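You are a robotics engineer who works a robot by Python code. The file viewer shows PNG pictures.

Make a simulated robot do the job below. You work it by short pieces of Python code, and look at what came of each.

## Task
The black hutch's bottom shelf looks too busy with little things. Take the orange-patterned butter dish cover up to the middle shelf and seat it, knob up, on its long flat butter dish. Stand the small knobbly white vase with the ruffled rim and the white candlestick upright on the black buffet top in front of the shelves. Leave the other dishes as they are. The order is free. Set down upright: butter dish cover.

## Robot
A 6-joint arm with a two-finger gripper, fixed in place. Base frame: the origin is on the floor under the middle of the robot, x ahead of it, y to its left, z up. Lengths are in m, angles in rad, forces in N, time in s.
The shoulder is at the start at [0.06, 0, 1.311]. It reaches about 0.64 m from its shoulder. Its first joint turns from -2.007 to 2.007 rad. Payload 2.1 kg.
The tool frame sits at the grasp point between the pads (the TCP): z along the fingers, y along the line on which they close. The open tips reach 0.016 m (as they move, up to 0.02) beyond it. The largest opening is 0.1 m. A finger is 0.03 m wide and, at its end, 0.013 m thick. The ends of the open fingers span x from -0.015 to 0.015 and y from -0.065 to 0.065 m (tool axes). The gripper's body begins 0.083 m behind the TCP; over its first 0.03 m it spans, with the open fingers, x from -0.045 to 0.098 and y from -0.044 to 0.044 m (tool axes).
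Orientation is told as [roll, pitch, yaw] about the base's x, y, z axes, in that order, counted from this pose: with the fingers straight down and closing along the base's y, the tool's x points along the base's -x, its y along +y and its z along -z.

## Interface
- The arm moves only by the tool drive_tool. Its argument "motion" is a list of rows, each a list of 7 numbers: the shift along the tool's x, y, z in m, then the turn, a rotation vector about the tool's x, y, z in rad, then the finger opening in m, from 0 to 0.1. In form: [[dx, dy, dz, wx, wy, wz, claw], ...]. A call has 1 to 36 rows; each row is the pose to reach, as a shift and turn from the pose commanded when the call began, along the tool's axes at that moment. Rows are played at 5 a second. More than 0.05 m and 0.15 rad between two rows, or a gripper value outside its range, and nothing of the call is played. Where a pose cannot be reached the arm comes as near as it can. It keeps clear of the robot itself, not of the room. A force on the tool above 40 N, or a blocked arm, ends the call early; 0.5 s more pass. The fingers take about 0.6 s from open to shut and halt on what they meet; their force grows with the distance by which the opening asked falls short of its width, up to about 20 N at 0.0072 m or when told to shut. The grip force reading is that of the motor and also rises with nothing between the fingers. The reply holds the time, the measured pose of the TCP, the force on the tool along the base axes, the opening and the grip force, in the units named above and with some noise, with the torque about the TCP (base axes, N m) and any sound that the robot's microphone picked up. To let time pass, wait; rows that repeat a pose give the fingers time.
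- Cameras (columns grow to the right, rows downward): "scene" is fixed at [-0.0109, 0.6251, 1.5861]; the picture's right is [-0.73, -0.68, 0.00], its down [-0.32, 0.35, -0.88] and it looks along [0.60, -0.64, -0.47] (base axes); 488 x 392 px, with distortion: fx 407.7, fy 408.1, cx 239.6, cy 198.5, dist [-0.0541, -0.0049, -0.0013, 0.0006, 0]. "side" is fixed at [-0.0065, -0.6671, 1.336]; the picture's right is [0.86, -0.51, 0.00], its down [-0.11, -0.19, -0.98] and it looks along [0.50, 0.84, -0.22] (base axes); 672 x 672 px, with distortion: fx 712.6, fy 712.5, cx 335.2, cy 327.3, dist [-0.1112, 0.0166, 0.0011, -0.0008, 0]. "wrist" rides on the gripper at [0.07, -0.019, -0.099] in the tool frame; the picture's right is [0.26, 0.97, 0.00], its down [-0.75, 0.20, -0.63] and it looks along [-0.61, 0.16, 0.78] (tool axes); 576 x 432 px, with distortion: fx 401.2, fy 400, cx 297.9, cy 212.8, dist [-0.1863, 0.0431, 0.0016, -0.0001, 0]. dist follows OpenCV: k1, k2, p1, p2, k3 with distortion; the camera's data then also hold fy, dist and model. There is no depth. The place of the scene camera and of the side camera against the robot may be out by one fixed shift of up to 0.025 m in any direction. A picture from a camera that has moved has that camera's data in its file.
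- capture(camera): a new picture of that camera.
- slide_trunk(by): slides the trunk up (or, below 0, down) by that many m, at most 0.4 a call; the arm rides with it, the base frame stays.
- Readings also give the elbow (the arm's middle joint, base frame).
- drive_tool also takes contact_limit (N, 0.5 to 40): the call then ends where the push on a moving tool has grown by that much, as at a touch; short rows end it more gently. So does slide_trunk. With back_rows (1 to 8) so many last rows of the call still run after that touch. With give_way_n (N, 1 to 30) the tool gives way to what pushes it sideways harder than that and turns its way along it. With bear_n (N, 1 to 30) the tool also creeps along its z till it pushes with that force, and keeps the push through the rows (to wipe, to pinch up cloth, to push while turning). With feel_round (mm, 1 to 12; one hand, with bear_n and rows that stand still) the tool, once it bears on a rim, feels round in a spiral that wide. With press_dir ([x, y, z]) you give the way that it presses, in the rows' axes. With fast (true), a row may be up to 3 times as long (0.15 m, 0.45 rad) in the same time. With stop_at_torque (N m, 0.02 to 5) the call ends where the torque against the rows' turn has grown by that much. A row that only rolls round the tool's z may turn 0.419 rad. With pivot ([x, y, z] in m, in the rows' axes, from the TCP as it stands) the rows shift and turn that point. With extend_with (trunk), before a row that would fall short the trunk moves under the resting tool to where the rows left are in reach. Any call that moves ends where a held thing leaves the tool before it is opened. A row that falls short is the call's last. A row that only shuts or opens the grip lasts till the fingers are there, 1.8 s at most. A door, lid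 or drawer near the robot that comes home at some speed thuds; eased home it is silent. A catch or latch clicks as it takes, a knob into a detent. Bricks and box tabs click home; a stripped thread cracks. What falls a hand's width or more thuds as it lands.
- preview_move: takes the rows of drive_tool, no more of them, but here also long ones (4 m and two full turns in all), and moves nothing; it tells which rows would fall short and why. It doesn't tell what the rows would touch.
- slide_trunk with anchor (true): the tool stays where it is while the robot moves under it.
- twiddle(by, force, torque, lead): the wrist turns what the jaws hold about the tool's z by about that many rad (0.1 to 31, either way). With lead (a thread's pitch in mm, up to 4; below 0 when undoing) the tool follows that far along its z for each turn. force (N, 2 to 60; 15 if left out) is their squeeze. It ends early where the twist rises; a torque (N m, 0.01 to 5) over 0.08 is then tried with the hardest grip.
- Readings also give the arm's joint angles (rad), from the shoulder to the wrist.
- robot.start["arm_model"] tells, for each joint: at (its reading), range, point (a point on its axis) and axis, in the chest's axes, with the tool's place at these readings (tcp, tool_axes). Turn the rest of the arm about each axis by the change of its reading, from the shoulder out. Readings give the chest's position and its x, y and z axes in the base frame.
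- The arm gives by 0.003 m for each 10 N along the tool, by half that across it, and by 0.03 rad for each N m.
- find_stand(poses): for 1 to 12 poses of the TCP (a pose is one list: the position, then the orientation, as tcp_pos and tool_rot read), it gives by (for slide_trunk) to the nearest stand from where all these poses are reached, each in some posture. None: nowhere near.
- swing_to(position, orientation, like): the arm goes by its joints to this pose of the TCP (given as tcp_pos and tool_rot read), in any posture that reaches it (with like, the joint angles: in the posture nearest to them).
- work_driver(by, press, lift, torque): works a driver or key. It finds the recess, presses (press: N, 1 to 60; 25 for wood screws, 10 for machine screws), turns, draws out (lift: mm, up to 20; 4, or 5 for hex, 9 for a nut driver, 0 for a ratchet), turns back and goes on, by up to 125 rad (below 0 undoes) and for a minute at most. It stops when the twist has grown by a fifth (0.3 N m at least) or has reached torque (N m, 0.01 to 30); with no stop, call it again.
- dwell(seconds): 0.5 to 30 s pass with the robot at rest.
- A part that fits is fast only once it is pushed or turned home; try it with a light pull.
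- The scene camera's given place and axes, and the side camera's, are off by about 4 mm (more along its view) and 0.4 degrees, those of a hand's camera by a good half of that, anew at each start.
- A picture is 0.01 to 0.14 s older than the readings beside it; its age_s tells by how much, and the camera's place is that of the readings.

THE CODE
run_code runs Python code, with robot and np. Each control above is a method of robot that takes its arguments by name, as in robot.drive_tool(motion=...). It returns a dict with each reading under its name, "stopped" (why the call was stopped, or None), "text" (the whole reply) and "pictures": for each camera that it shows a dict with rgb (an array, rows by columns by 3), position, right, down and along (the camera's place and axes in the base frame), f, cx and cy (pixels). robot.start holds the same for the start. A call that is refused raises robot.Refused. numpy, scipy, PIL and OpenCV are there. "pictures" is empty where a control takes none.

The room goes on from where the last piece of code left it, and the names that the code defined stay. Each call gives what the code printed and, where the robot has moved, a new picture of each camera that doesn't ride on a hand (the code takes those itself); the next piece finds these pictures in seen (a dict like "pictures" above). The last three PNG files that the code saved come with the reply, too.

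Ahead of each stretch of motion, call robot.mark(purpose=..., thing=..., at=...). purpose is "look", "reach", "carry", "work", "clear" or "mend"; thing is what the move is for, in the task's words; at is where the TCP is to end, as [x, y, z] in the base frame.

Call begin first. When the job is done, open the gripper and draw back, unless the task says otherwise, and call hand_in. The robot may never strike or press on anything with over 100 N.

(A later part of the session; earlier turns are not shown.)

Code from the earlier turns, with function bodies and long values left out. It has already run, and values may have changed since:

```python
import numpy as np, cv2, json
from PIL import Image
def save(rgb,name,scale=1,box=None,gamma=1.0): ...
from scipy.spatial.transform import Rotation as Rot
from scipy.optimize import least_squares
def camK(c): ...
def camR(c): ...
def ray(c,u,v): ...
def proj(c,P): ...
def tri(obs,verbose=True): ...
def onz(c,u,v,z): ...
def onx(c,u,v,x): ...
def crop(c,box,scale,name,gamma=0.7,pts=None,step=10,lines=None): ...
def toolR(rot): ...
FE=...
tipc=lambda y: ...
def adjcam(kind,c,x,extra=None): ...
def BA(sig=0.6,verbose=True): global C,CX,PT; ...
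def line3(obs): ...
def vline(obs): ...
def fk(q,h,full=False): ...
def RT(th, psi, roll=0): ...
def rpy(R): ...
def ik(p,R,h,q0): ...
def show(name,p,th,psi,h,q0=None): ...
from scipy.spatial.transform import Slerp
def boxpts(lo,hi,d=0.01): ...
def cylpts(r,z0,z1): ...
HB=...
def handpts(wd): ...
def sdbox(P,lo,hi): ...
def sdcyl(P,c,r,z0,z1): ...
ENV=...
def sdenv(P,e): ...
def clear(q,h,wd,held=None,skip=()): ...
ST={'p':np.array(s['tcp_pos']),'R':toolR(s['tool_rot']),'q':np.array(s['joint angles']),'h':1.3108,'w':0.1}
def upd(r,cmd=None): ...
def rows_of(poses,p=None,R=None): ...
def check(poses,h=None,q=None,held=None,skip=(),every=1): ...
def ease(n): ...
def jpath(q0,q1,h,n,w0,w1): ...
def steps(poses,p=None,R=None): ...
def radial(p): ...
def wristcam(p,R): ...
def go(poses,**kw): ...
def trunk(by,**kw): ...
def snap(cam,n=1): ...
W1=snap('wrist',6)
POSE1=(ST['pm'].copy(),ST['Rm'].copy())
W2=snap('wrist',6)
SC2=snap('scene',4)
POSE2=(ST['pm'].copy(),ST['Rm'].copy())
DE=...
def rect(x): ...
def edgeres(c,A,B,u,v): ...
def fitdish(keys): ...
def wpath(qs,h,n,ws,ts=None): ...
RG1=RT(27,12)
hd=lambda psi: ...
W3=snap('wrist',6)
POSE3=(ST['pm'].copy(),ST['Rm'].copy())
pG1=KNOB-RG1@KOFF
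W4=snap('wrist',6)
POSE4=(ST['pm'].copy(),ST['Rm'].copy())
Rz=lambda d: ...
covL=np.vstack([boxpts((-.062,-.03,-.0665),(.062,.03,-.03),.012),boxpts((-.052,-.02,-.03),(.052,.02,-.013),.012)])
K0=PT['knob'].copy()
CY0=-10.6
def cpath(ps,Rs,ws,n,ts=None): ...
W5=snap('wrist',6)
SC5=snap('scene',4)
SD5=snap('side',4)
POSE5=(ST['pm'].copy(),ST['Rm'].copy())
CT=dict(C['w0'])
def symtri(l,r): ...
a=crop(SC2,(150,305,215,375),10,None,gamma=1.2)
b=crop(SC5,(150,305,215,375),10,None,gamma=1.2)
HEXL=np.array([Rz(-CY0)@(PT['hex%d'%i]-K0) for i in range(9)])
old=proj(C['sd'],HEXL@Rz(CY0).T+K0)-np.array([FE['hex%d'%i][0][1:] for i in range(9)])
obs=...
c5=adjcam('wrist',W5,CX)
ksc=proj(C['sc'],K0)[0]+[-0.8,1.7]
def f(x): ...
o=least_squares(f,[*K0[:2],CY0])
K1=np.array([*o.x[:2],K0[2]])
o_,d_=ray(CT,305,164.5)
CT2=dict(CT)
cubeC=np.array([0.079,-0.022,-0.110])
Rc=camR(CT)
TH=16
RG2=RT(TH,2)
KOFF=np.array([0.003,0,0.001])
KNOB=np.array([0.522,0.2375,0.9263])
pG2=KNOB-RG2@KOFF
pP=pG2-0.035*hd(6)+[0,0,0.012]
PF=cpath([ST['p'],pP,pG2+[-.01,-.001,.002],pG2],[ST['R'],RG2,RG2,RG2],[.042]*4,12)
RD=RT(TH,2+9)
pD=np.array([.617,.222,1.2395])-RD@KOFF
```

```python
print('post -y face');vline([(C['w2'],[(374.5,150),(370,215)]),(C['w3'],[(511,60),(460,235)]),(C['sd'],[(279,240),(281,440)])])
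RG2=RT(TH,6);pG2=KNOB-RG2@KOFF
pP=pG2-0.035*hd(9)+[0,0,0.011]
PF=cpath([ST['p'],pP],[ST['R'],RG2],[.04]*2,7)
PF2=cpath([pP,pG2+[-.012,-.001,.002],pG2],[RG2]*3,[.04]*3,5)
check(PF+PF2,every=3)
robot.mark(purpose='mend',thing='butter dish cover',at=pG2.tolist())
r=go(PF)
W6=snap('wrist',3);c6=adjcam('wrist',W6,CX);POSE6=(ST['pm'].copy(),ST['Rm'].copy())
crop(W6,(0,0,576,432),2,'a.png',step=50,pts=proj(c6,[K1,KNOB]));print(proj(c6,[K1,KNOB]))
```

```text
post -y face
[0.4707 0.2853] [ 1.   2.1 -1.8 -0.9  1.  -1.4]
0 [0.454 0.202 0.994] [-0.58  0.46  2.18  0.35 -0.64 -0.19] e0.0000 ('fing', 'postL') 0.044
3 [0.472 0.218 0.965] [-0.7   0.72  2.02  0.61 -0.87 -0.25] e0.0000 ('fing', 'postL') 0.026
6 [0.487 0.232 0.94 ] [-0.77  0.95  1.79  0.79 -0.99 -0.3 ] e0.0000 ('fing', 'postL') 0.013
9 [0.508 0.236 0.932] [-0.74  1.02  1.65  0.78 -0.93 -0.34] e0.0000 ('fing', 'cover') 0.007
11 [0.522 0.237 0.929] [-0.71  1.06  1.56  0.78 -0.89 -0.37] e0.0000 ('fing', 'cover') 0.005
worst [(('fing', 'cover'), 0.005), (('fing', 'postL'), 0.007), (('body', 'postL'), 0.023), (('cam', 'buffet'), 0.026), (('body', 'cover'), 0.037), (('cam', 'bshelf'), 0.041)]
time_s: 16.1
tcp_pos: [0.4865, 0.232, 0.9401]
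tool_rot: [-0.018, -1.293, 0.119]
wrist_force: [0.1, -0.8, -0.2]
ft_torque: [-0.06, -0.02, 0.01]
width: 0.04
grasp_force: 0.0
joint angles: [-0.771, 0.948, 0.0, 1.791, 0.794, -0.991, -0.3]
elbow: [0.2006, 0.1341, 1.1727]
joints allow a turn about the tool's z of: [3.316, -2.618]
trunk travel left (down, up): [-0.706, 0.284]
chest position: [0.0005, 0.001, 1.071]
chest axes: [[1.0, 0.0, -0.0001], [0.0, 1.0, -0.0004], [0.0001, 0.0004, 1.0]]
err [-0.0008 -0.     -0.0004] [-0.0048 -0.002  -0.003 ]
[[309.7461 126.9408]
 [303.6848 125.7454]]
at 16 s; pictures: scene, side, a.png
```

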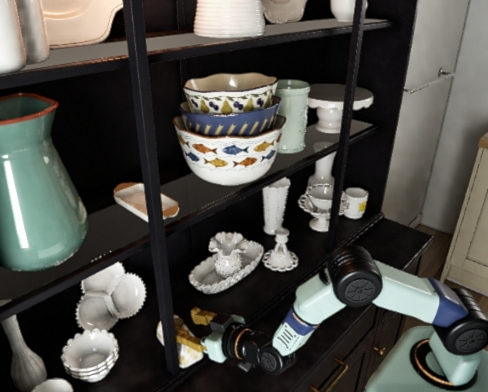

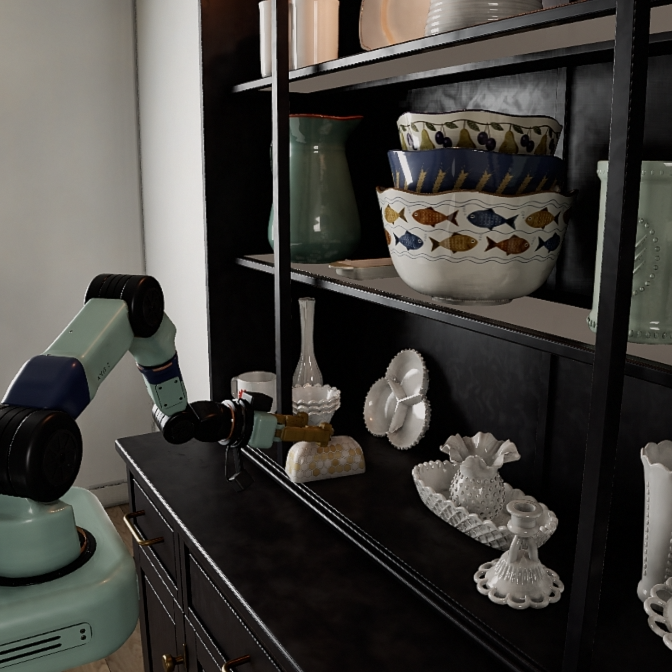

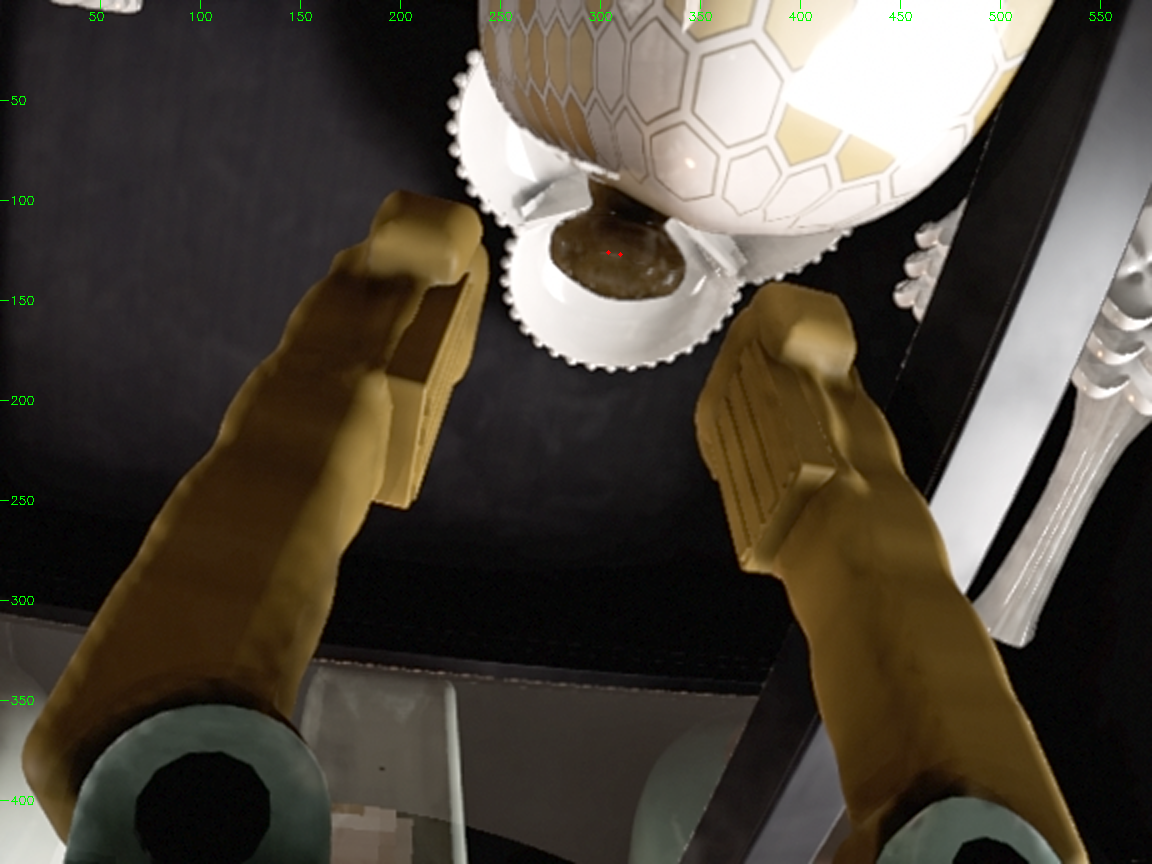

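```python
r=go(PF2+[(pG2,RG2,0.0)],contact_limit=6)
W7=snap('wrist',4);SD7=snap('side',4);SC7=snap('scene',4);POSE7=(ST['pm'].copy(),ST['Rm'].copy())
padL=lambda y:proj(CT2,[[x,y,z] for x,z in [(.0106,.007),(.0106,-.023),(-.0106,-.023),(-.0106,.007),(.0106,.007)]])
crop(W7,(170,60,450,310),4,'a.png',step=20,gamma=.5,pts=proj(CT2,[KOFF,KOFF+[0,.0135,0],KOFF-[0,.0135,0]]))
crop(SD7,(250,385,380,500),8,'b.png',gamma=.6,pts=proj(C['sd'],HEXL@Rz(-9.4).T+K1))
```

```text
time_s: 18.7
tcp_pos: [0.5222, 0.2375, 0.9306]
tool_rot: [-0.024, -1.292, 0.126]
wrist_force: [0.2, 0.2, 1.0]
ft_torque: [-0.06, -0.03, -0.05]
width: 0.0214
grasp_force: 20.2
joint angles: [-0.707, 1.065, 0.0, 1.562, 0.782, -0.89, -0.375]
elbow: [0.2169, 0.1368, 1.1506]
joints allow a turn about the tool's z of: [3.316, -2.618]
trunk travel left (down, up): [-0.706, 0.284]
chest position: [0.0004, 0.001, 1.071]
chest axes: [[1.0, 0.0, 0.0], [0.0, 1.0, -0.0003], [0.0, 0.0003, 1.0]]
err [0.0003 0.     0.0011] [-0.0065 -0.0012 -0.0018]
at 19 s; pictures: scene, side, a.png, b.png
```

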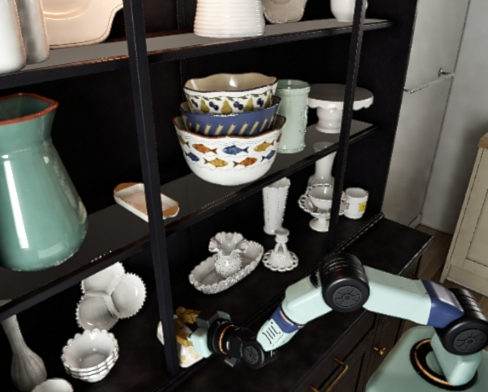

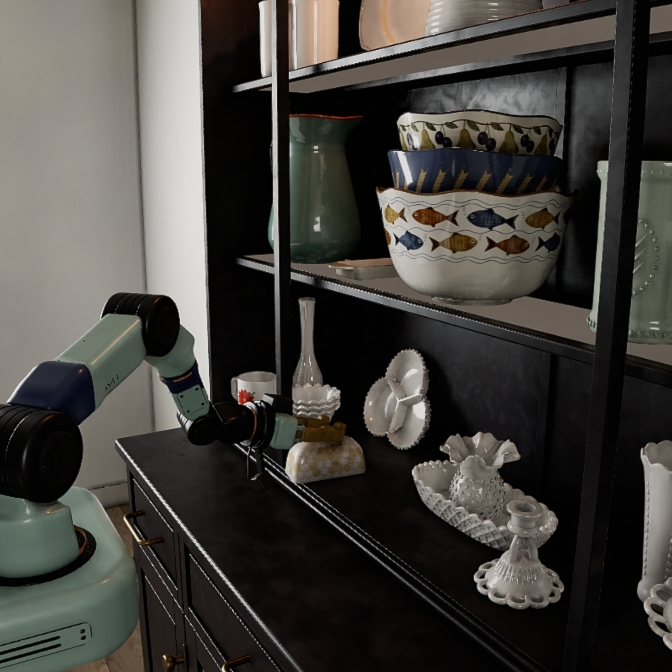

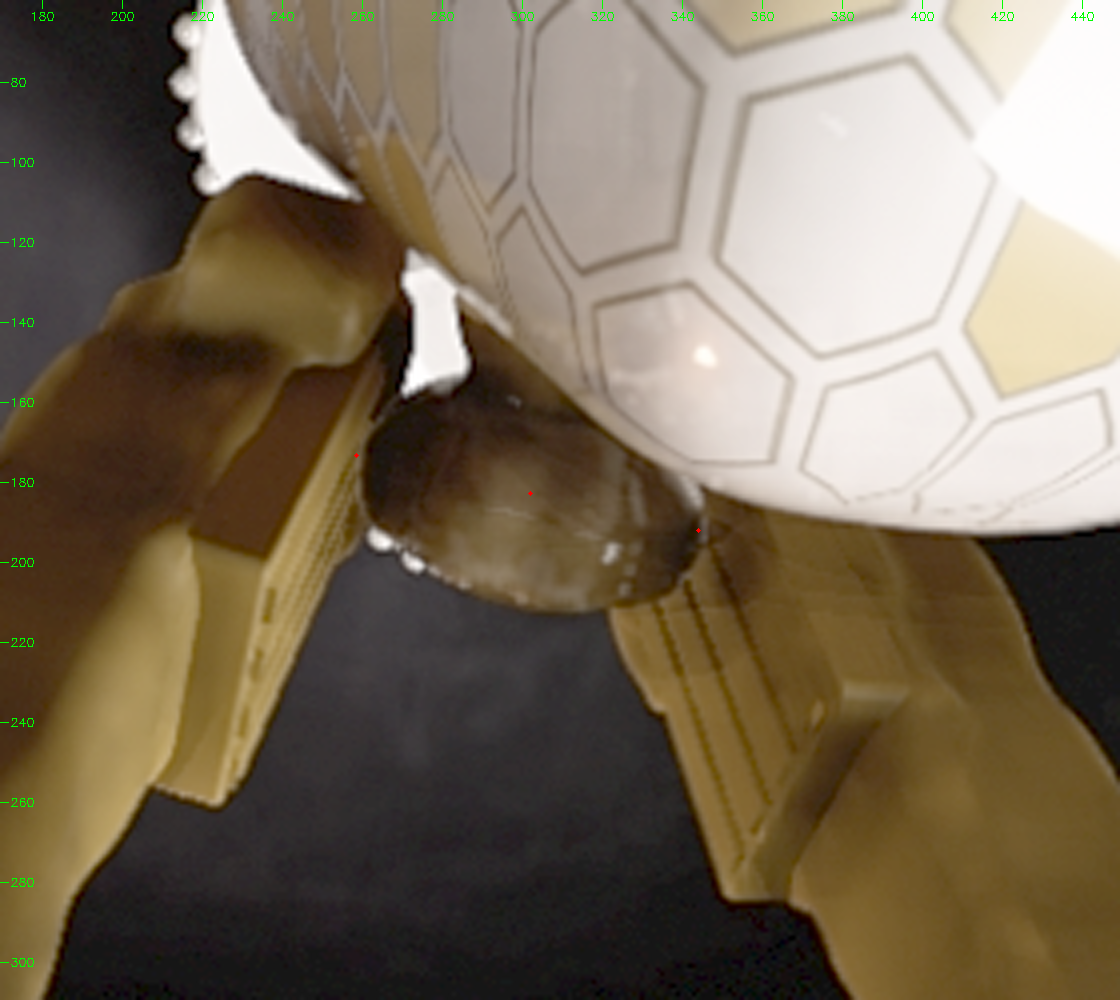

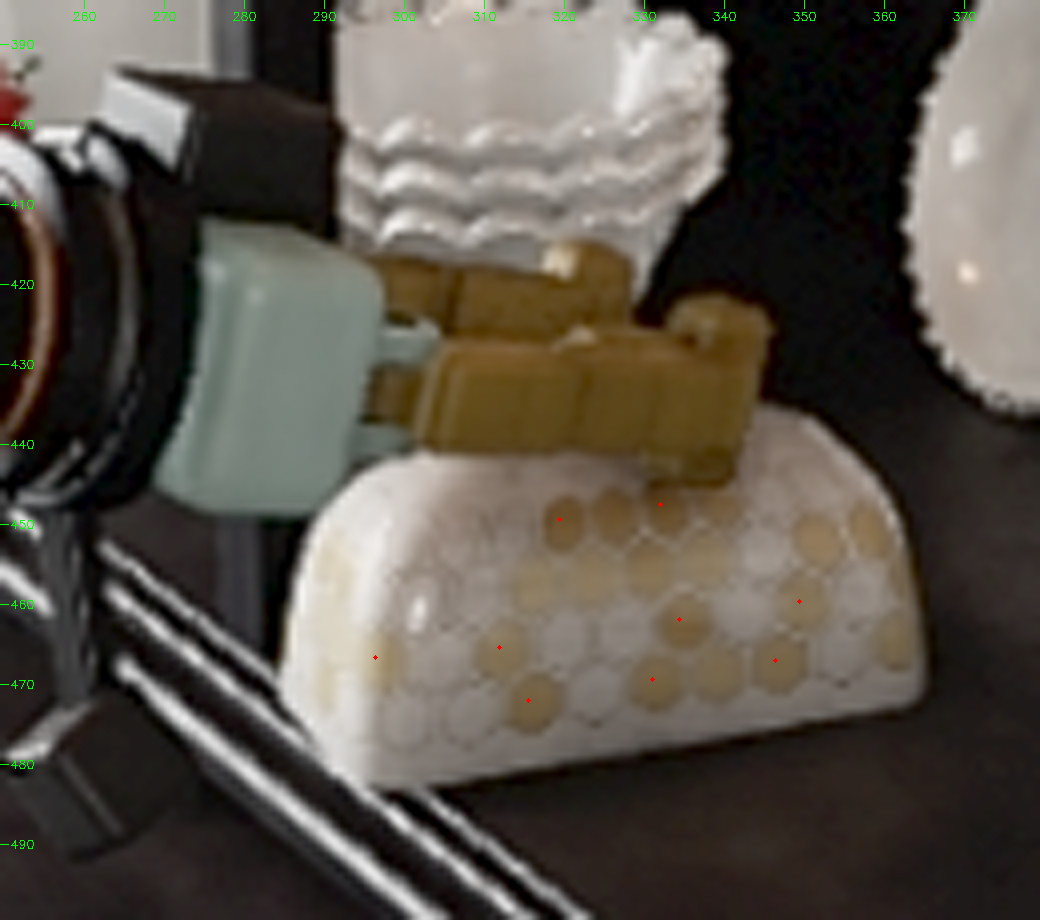

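```python
p1=pG2+[-0.002,-0.003,0.016]
PG=cpath([pG2,p1],[RG2]*2,[0,0],5)
robot.mark(purpose='carry',thing='butter dish cover',at=p1.tolist())
r=go(PG)
W8=snap('wrist',4);SD8=snap('side',4);SC8=snap('scene',4);POSE8=(ST['pm'].copy(),ST['Rm'].copy())
a=crop(W7,(180,0,576,240),2,None,step=50);b=crop(W8,(180,0,576,240),2,None,step=50)
Image.fromarray(np.vstack([a,b])).save('a.png')
crop(SD8,(250,375,380,490),8,'b.png',gamma=.6,pts=proj(C['sd'],HEXL@Rz(-9.4).T+K1+p1-pG2))
```

```text
time_s: 20.1
tcp_pos: [0.5216, 0.2341, 0.9463]
tool_rot: [-0.02, -1.291, 0.122]
wrist_force: [0.4, 0.4, -2.2]
ft_torque: [-0.01, -0.02, 0.0]
width: 0.0214
grasp_force: 20.1
joint angles: [-0.702, 0.995, 0.0, 1.611, 0.785, -0.874, -0.389]
elbow: [0.2112, 0.1304, 1.1636]
joints allow a turn about the tool's z of: [3.316, -2.618]
trunk travel left (down, up): [-0.706, 0.284]
chest position: [0.0008, 0.001, 1.0709]
chest axes: [[1.0, 0.0, -0.0004], [0.0, 1.0, -0.0004], [0.0004, 0.0004, 1.0]]
err [ 0.0017 -0.0004  0.0008] [-0.0055 -0.0001 -0.0019]
at 20 s; pictures: scene, side, a.png, b.png
```

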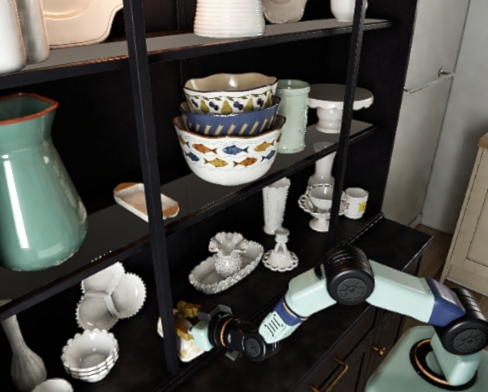

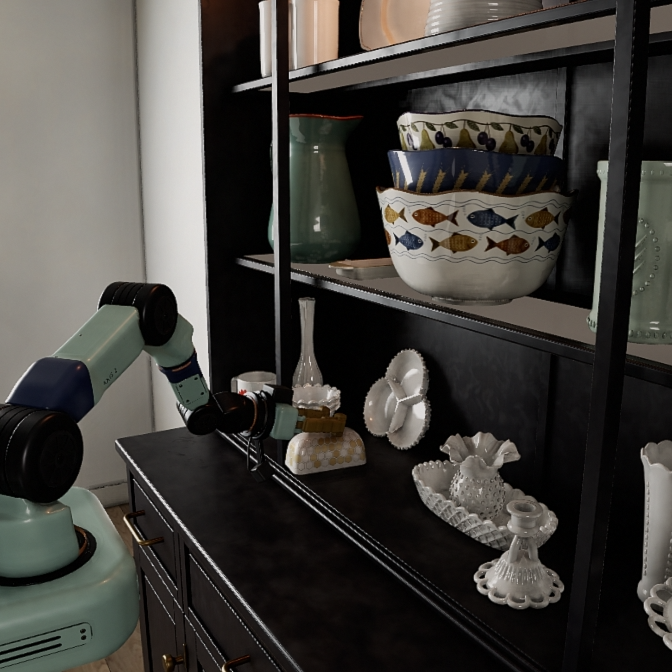

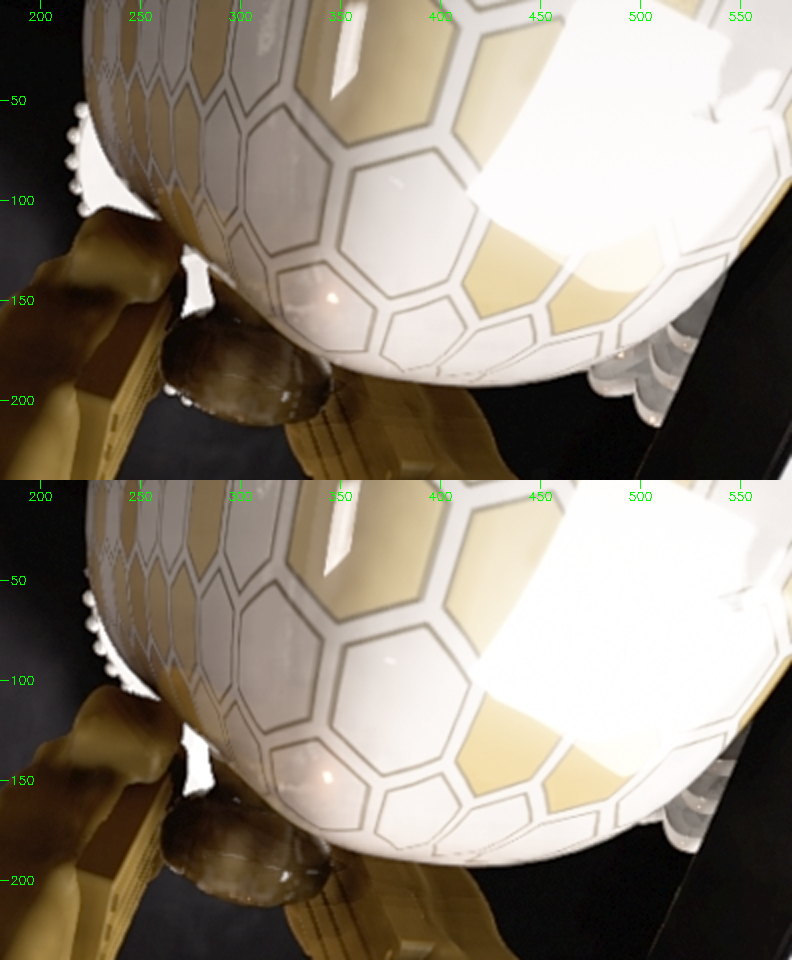

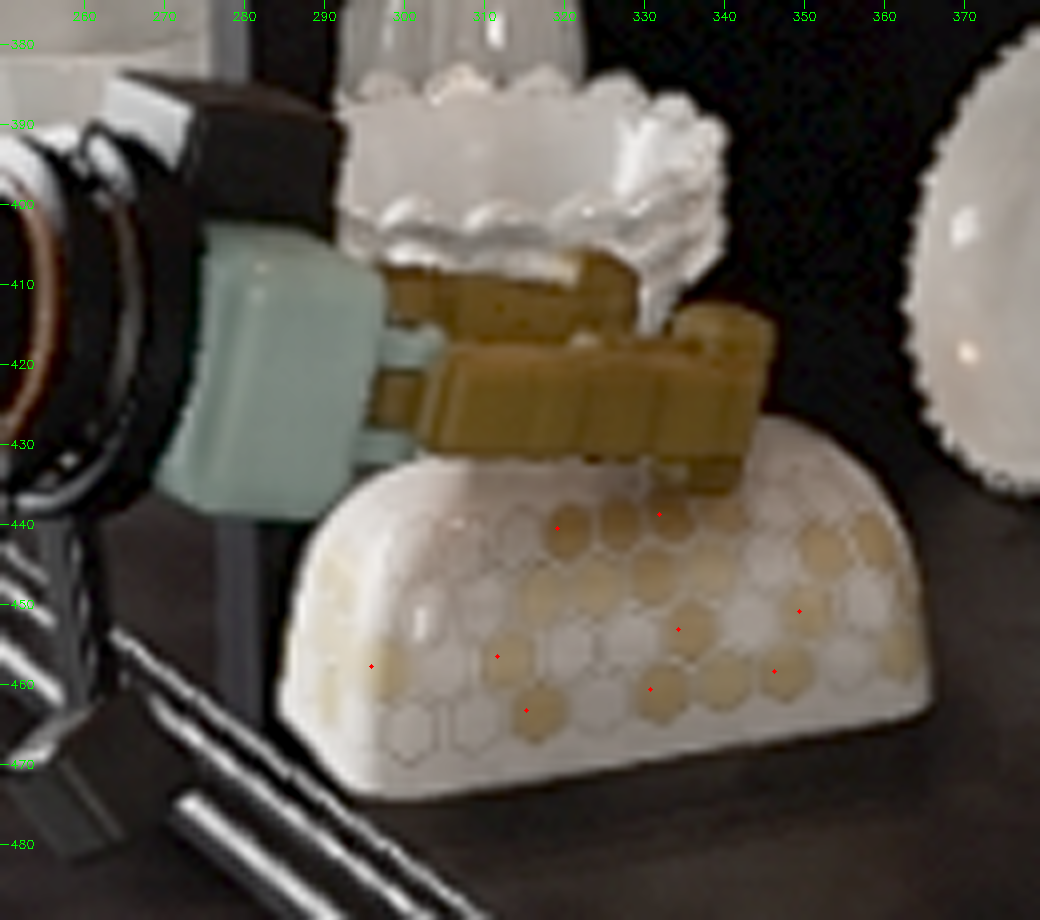

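```python
held=((covL@Rz(-9.4).T+KNOB)-pG2)@RG2
p2=np.array([0.47,0.213,0.972]);p3=np.array([0.417,0.19,1.005]);R3=RT(TH,24)
PH=cpath([ST['p'],p2,p3],[RG2,RT(TH,14),R3],[0]*3,14);print(steps(PH))
q=check(PH,held=held,skip=['cover'],every=2)
UP=0.268
for dz in (.1,.15,.2,UP):
    c=clear(q,ST['h']+dz,.025,held,['cover']);k=min(c,key=c.get);print(dz,k,round(c[k],3))
RD=RT(TH,6+8.8);pD=np.array([.6167,.2215,1.2395+.028])-RD@KOFF
PE=cpath([p3+[0,0,UP],pD],[R3,RD],[0,0],16)
q=check(PE,h=ST['h']+UP,q=q,held=held,skip=['cover'],every=3)
check([(pD-[0,0,.028],RD,.021)],h=ST['h']+UP,q=q)
```

```text
(np.float64(0.0113), 0.0293)
0 [0.515 0.232 0.948] [-0.71  0.97  1.67  0.76 -0.89 -0.35] e0.0000 ('fing', 'postL') 0.013
2 [0.502 0.227 0.955] [-0.7   0.89  1.8   0.67 -0.92 -0.28] e0.0000 ('fing', 'postL') 0.020
4 [0.485 0.22  0.964] [-0.69  0.81  1.96  0.58 -0.97 -0.21] e0.0000 ('held', 'bshelf') 0.034
6 [0.467 0.212 0.974] [-0.67  0.71  2.12  0.48 -1.01 -0.15] e0.0000 ('held', 'bshelf') 0.044
8 [0.449 0.204 0.984] [-0.64  0.62  2.26  0.37 -1.04 -0.1 ] e0.0000 ('held', 'postL') 0.050
10 [0.433 0.197 0.994] [-0.61  0.53  2.37  0.27 -1.06 -0.07] e0.0000 ('held', 'postL') 0.053
12 [0.421 0.192 1.002] [-0.58  0.46  2.46  0.19 -1.07 -0.04] e0.0000 ('held', 'postL') 0.056
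13 [0.417 0.19  1.005] [-0.57  0.44  2.48  0.17 -1.07 -0.04] e0.0000 ('held', 'postL') 0.057
worst [(('fing', 'postL'), 0.013), (('held', 'postL'), 0.016), (('held', 'bshelf'), 0.018), (('body', 'postL'), 0.032), (('held', 'buffet'), 0.043), (('cam', 'buffet'), 0.044)]
0.1 ('held', 'postL') 0.057
0.15 ('held', 'mshelf') 0.04
0.2 ('held', 'mshelf') 0.03
0.268 ('held', 'dish') 0.042
0 [0.424 0.191 1.273] [-0.56  0.45  2.44  0.16 -1.05 -0.04] e0.0000 ('held', 'dish') 0.035
3 [0.458 0.196 1.273] [-0.53  0.53  2.27  0.17 -0.95 -0.06] e0.0000 ('held', 'dish') 0.014
6 [0.501 0.203 1.272] [-0.5   0.64  2.02  0.19 -0.81 -0.09] e0.0000 ('held', 'dish') 0.013
9 [0.548 0.211 1.271] [-0.47  0.77  1.71  0.25 -0.65 -0.16] e0.0000 ('held', 'dish') 0.013
12 [0.589 0.217 1.271] [-0.46  0.93  1.39  0.36 -0.49 -0.28] e0.0000 ('held', 'dish') 0.012
15 [0.617 0.221 1.271] [-0.45  1.06  1.1   0.54 -0.36 -0.46] e0.0000 ('held', 'dish') 0.012
worst [(('held', 'dish'), 0.012), (('cam', 'dish'), 0.026), (('held', 'mshelf'), 0.032), (('fing', 'bowl'), 0.034), (('body', 'bowl'), 0.034), (('cam', 'mshelf'), 0.041)]
0 [0.617 0.221 1.243] [-0.45  1.14  1.09  0.46 -0.41 -0.38] e0.0000 ('cam', 'dish') 0.007
worst [(('cam', 'dish'), 0.007), (('cam', 'mshelf'), 0.015), (('fing', 'dish'), 0.034), (('fing', 'bowl'), 0.034), (('body', 'bowl'), 0.034), (('neck', 'bowl'), 0.042)]
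at 20 s; pictures: none, as the robot has not moved
```

```python
robot.mark(purpose='carry',thing='butter dish cover',at=(p3+[0,0,UP]).tolist())
r=go(PH)
W9=snap('wrist',2)
def hexshift(A,B):
    t=cv2.cvtColor(A['rgb'],cv2.COLOR_RGB2GRAY).astype(np.float32);g=cv2.cvtColor(B['rgb'],cv2.COLOR_RGB2GRAY).astype(np.float32)
    hp=lambda x:cv2.GaussianBlur(x,(0,0),1)-cv2.GaussianBlur(x,(0,0),4)
    m=cv2.matchTemplate(hp(g)[40:190,270:450],hp(t)[70:160,300:420],cv2.TM_CCOEFF_NORMED);_,v,_,l=cv2.minMaxLoc(m);return l[0]-30,l[1]-30,round(v,2)
sh=hexshift(W8,W9);print('shift in hand',sh)
if r['stopped'] is None and r['width']>0.02 and abs(sh[0])+abs(sh[1])<10:
    r=trunk(UP)
W10=snap('wrist',4);SD10=snap('side',4);SC10=snap('scene',4);POSE10=(ST['pm'].copy(),ST['Rm'].copy());print(hexshift(W8,W10))
crop(W10,(0,0,576,432),2,'a.png',step=50)
```

```text
time_s: 23.2
tcp_pos: [0.417, 0.1902, 1.0065]
tool_rot: [0.005, -1.292, 0.41]
wrist_force: [0.3, 0.9, -1.5]
ft_torque: [0.01, -0.01, -0.04]
width: 0.0214
grasp_force: 19.5
joint angles: [-0.565, 0.443, 0.0, 2.477, 0.162, -1.073, -0.035]
elbow: [0.1623, 0.0641, 1.2556]
joints allow a turn about the tool's z of: [2.967, -2.967]
trunk travel left (down, up): [-0.706, 0.284]
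chest position: [0.0006, 0.0008, 1.0709]
chest axes: [[1.0, 0.0, -0.0002], [0.0, 1.0, -0.0002], [0.0002, 0.0002, 1.0]]
err [0.     0.0002 0.0015] [ 0.0014  0.0001 -0.0041]
shift in hand (0, -3, 0.9)
time_s: 26.9
tcp_pos: [0.4178, 0.1905, 1.2716]
tool_rot: [0.005, -1.292, 0.41]
wrist_force: [0.3, -0.4, -2.6]
ft_torque: [0.01, 0.03, -0.03]
width: 0.0214
grasp_force: 19.6
joint angles: [-0.567, 0.435, 0.0, 2.477, 0.166, -1.065, -0.037]
elbow: [0.1573, 0.0634, 1.5227]
trunk travel left (down, up): [-0.974, 0.016]
chest position: [0.0004, 0.0006, 1.3371]
chest axes: [[1.0, 0.0, -0.0005], [0.0, 1.0, -0.0003], [0.0005, 0.0003, 1.0]]
(0, -4, 0.89)
at 27 s; pictures: scene, side, a.png
```

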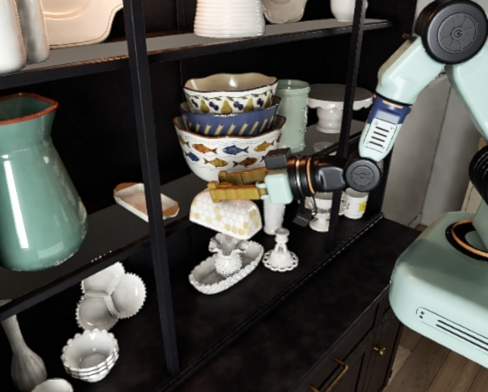

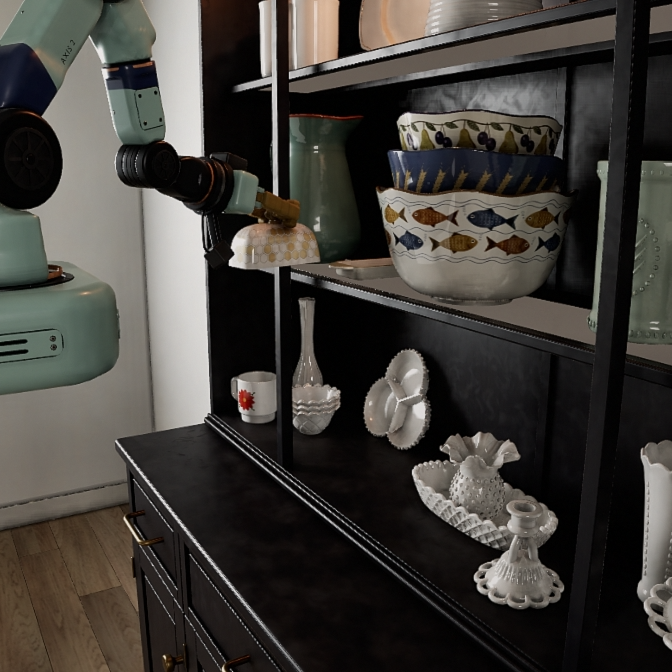

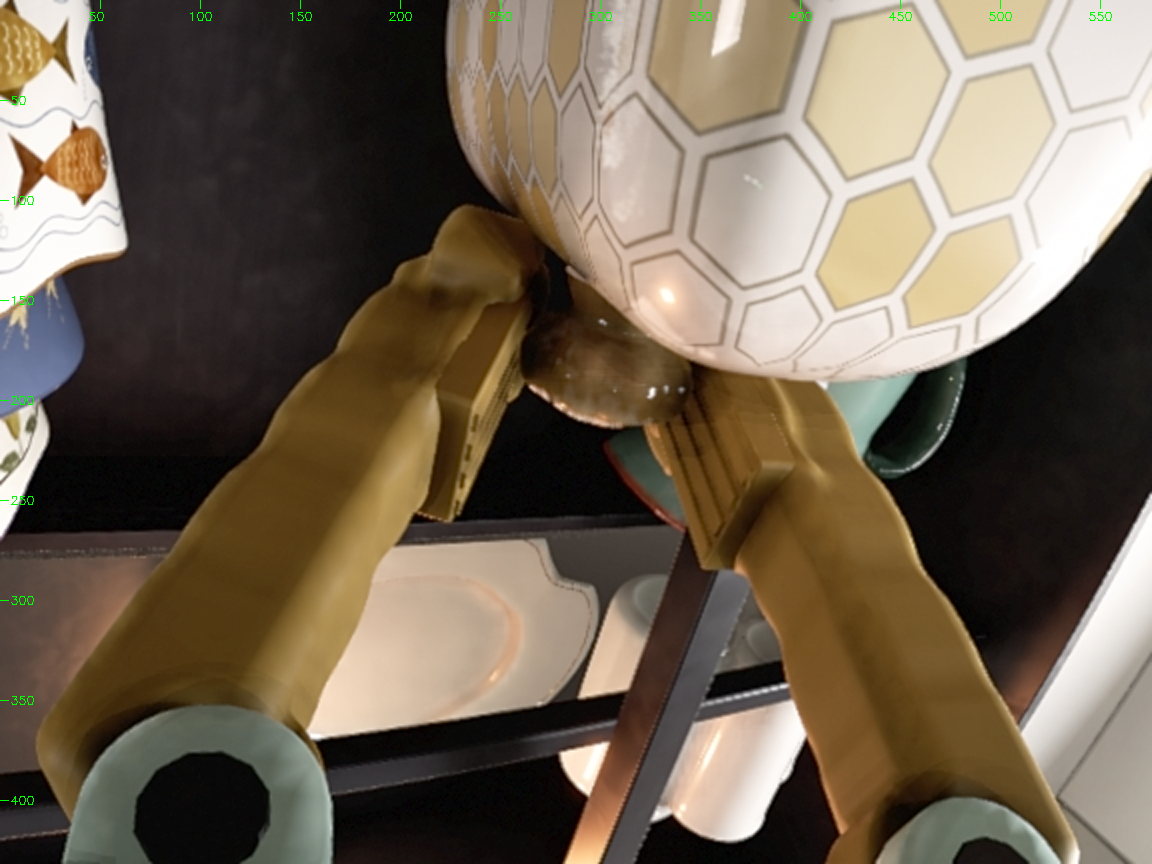

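```python
def covermodel(K,Rk):
    t=np.linspace(0,2*np.pi,60);base=[]
    for sx,sy,a0 in((1,1,0),(-1,1,90),(-1,-1,180),(1,-1,270)):
        for a in np.radians(np.linspace(a0,a0+90,6)): base.append([sx*.053+.009*np.cos(a),sy*.0207+.009*np.sin(a),-.0665])
    base=np.array(base+base[:1]);return base@Rk.T+K
Kp=ST['p']+ST['R']@KOFF+[0,0.002,0];Rk=Rz(-9.4+18)
mir=HEXL*[-1,-1,1]
crop(SD10,(220,195,330,280),11,'a.png',gamma=.9,pts=proj(C['sd'],HEXL@Rk.T+Kp),lines=[proj(C['sd'],covermodel(Kp,Rk))])
crop(SC10,(180,170,280,250),12,'b.png',gamma=1.8,pts=proj(C['sc'],mir@Rk.T+Kp),lines=[proj(C['sc'],covermodel(Kp,Rk))])
print(Kp)
```

```text
[0.4171 0.1921 1.2698]
at 27 s; pictures: a.png, b.png
```

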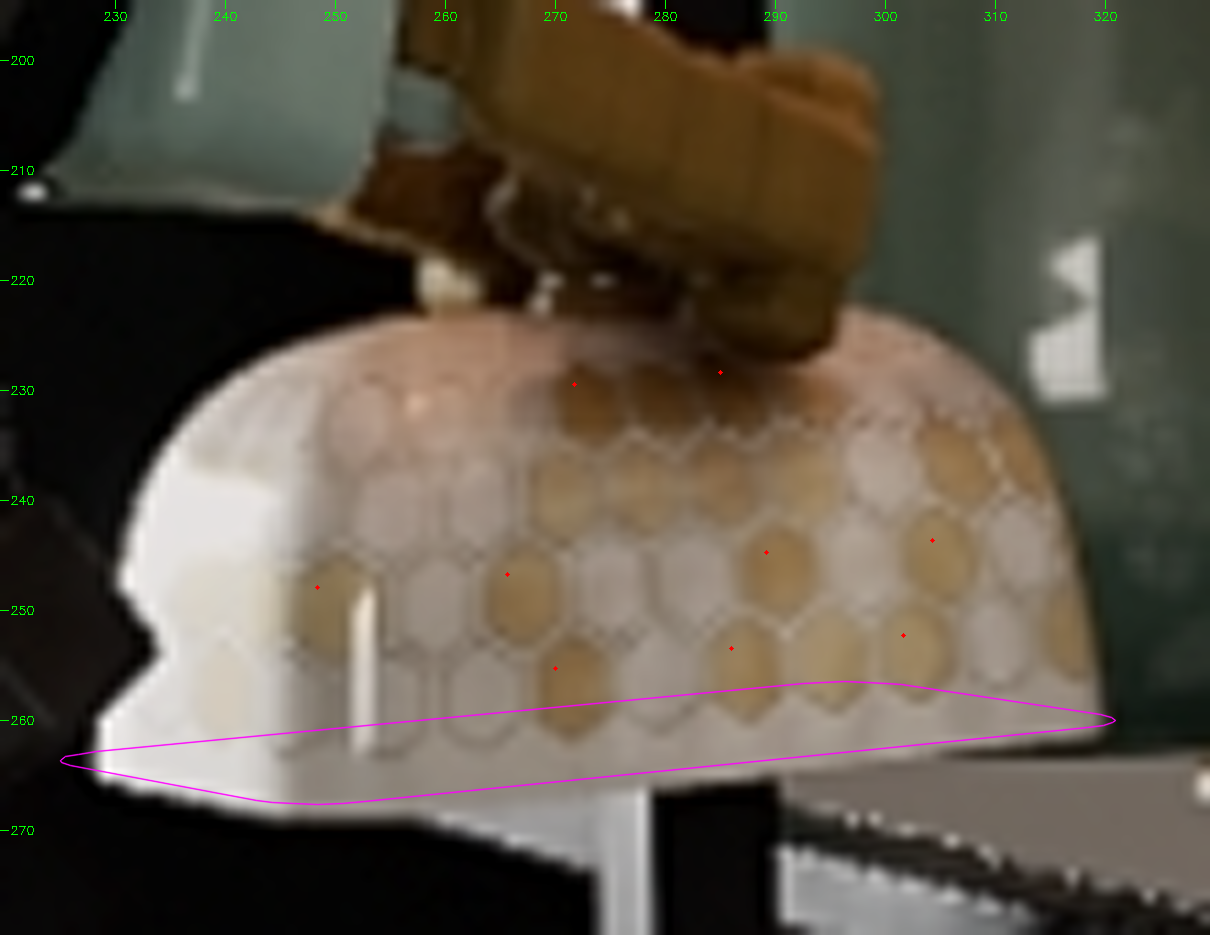

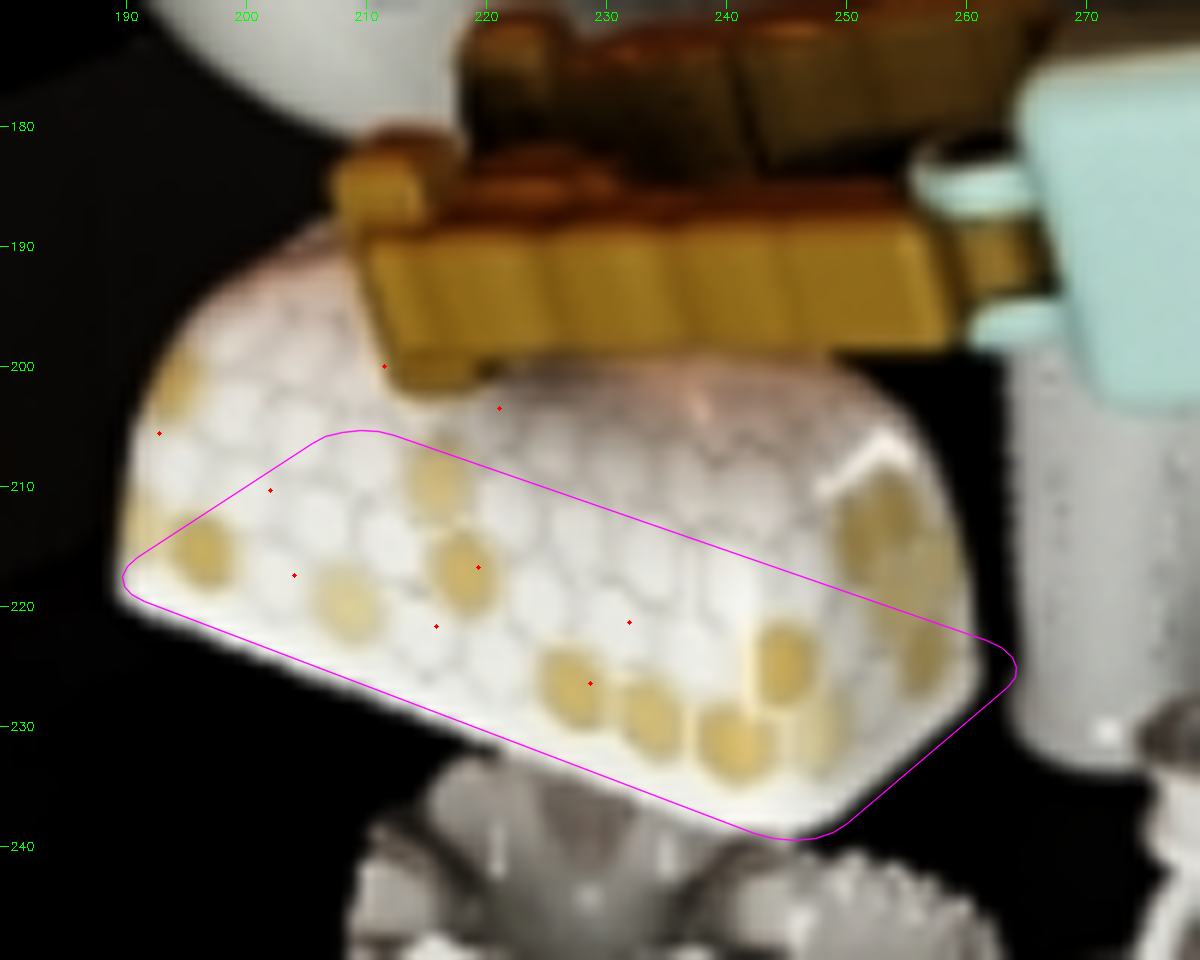

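```python
def outline(a,b,rr,z):
    base=[]
    for sx,sy,a0 in((1,1,0),(-1,1,90),(-1,-1,180),(1,-1,270)):
        for t in np.radians(np.linspace(a0,a0+90,8)): base.append([sx*(a-rr)+rr*np.cos(t),sy*(b-rr)+rr*np.sin(t),z])
    return np.array(base+base[:1])
def sdist(poly,pts):
    pg=poly.astype(np.float64);out=[]
    A=pg[:-1];B=pg[1:];D=B-A
    for p in np.array(pts,float):
        t=np.clip(((p-A)*D).sum(1)/np.maximum((D*D).sum(1),1e-12),0,1);d=np.linalg.norm(A+D*t[:,None]-p,axis=1).min()
        out.append(d*(-1 if cv2.pointPolygonTest((pg*100).astype(np.float32),tuple(p*100),False)>0 else 1))
    return np.array(out)
O0={'sd':[(305,482.7),(335,478.3),(362,473.7),(367.3,471),(286.7,471),(290,477.3)],'w2':[(220,123),(260,103),(300,83.3),(318,78),(337,86),(350,99),(360,108.5),(363.5,115),(215,127)],'sc':[(183.5,366.3),(192,363),(200,358.5),(203.8,354),(157,334),(161,340)]}
def f0(x):
    L=outline(x[0],x[1],x[2],x[3])+[x[4],x[5],0];P=L@Rz(x[6]).T+K0
    return np.concatenate([sdist(proj(C[k],P),v) for k,v in O0.items()])
o=least_squares(f0,[.061,.03,.008,-.0665,0,0,CY0],x_scale=[1e-3]*6+[1]);print(o.x,np.round(o.fun,1))
OUT=outline(*o.x[:4])+[o.x[4],o.x[5],0];OUT=OUT@Rz(o.x[6]-CY0).T;CEN=np.array([o.x[4],o.x[5],o.x[3]])
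def fitcover(O,hexobs,K,yaw):
    def f(x):
        R=Rz(x[5])@Rot.from_euler('xy',x[3:5],degrees=True).as_matrix();r=[sdist(proj(C[k],OUT@R.T+x[:3]),v) for k,v in O.items()]
        for i,uv in hexobs.items(): r.append(proj(C['sd'],HEXL[i]@R.T+x[:3])[0]-uv)
        return np.concatenate(r)
    o=least_squares(f,[*K,0,0,yaw],x_scale=[1e-3]*3+[1]*3);R=Rz(o.x[5])@Rot.from_euler('xy',o.x[3:5],degrees=True).as_matrix()
    print('knob',o.x[:3],'roll,pitch,yaw',o.x[3:].round(2),'base centre',R@CEN+o.x[:3],'rms',np.std(o.fun).round(2));return o.x[:3],R
O10={'sd':[(250,269.2),(290,265.4),(316,262.3),(320.2,260.5),(228,264),(236,267.3)],'sc':[(192,221.5),(210,228.2),(240,238.7),(251,236.3),(259,230.3),(188.8,218.5),(261.3,226)]}
H10={0:(271.5,257.2),1:(287.3,255.2),2:(302.8,253.7),3:(250,249.7),4:(267,248.4),5:(290.3,246.1),6:(305,244.9),7:(273,231.2)}
K10,RK10=fitcover(O10,H10,Kp,8.6)
print('in tool',ST['R'].T@(K10-ST['p']),ST['Rm'].T@(K10-ST['pm']))
fitdish(['sc','sd']);fitdish(['w0','w1']);fitdish(list(DE))
```

```text
[  0.0621   0.0306   0.0153  -0.0661   0.0003   0.0004 -10.6218] [-0.2  0.1 -0.3 -0.4 -0.4  0.1  0.   0.1 -0.1  0.1 -0.1 -0.   0.4 -0.1  0.2  0.1 -0.1 -0.1 -0.2  0.4 -0.2]
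knob [0.419  0.1922 1.268 ] roll,pitch,yaw [ 1.27 -0.42  9.35] base centre [0.4195 0.1942 1.2019] rms 0.19
in tool [0.004  0.0012 0.004 ] [0.003  0.0011 0.0027]
['sc', 'sd'] [ 0.6169  0.2205  1.1876 -0.0223  0.0684  0.0367] yaw -1.28 rms 0.37
['w0', 'w1'] [ 0.6169  0.2232  1.1885 -0.0105  0.0672  0.0367] yaw -0.6 rms 0.21
['w0', 'w1', 'sc', 'sd'] [ 0.6167  0.223   1.1885 -0.0102  0.0673  0.0366] yaw -0.59 rms 0.46
at 27 s; pictures: none, as the robot has not moved
```

```python
DC=np.array([0.6169,0.221]);DYAW=-0.9
def tool_for(K,RK,zbase,p=None,R=None):
    p=ST['p'] if p is None else p;R=ST['R'] if R is None else R
    dR=Rz(DYAW)@RK.T;B=RK@CEN+K
    return np.r_[DC,zbase]+dR@(p-B),dR@R
pH,RH=tool_for(K10,RK10,1.1885+0.009);print(pH,np.degrees(rpy(RH)))
held=((covL@RK10.T+K10)-ST['p'])@ST['R']
pmid=(ST['p']+pH)/2+[0,0.004,0.005]
PI=cpath([ST['p'],pmid,pH],[ST['R'],Slerp([0,1],Rot.from_matrix([ST['R'],RH]))(.5).as_matrix(),RH],[0]*3,16);print(steps(PI))
check(PI,held=held,skip=['cover'],every=3)
robot.mark(purpose='carry',thing='butter dish cover',at=pH.tolist())
r=go(PI)
W11=snap('wrist',2);SD11=snap('side',5);SC11=snap('scene',5);print(hexshift(W10,W11))
Kp=np.r_[DC,1.1975]-Rz(DYAW)@CEN;Rk=Rz(DYAW)
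crop(SD11,(315,200,415,290),12,'a.png',gamma=.8,pts=proj(C['sd'],HEXL@Rk.T+Kp),lines=[proj(C['sd'],OUT@Rk.T+Kp)])
crop(SC11,(100,150,200,235),12,'b.png',gamma=1.2,lines=[proj(C['sc'],OUT@Rk.T+Kp)])
```

```text
[0.6143 0.2189 1.2687] [ -3.9048 -73.2321  17.4922]
(np.float64(0.0155), 0.0141)
0 [0.424 0.192 1.274] [-0.56  0.44  2.44  0.17 -1.04 -0.05] e0.0000 ('held', 'dish') 0.032
3 [0.457 0.199 1.275] [-0.54  0.51  2.27  0.19 -0.92 -0.08] e0.0000 ('held', 'dish') 0.015
6 [0.5   0.206 1.276] [-0.52  0.61  2.01  0.24 -0.78 -0.13] e0.0000 ('held', 'dish') 0.015
9 [0.546 0.212 1.275] [-0.49  0.75  1.71  0.32 -0.63 -0.22] e0.0000 ('held', 'dish') 0.014
12 [0.586 0.217 1.272] [-0.47  0.91  1.4   0.45 -0.48 -0.36] e0.0000 ('held', 'dish') 0.011
15 [0.614 0.219 1.269] [-0.45  1.05  1.12  0.63 -0.36 -0.56] e0.0000 ('held', 'dish') 0.008
worst [(('held', 'dish'), 0.008), (('cam', 'dish'), 0.027), (('held', 'mshelf'), 0.028), (('fing', 'bowl'), 0.033), (('body', 'bowl'), 0.035), (('fing', 'postL'), 0.041)]
time_s: 30.6
tcp_pos: [0.6148, 0.2191, 1.269]
tool_rot: [-0.053, -1.283, 0.297]
wrist_force: [-0.4, -0.8, -1.7]
ft_torque: [-0.03, 0.04, 0.0]
width: 0.0214
grasp_force: 19.3
joint angles: [-0.449, 1.049, 0.0, 1.121, 0.592, -0.361, -0.517]
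elbow: [0.2443, 0.089, 1.4198]
joints allow a turn about the tool's z of: [3.491, -2.443]
trunk travel left (down, up): [-0.974, 0.016]
chest position: [0.0005, 0.0006, 1.337]
chest axes: [[1.0, 0.0, -0.0005], [0.0, 1.0, -0.0004], [0.0005, 0.0004, 1.0]]
err [0.0005 0.0002 0.0003] [ 0.0056 -0.0034  0.0062]
(-2, -2, 0.91)
at 31 s; pictures: scene, side, a.png, b.png
```

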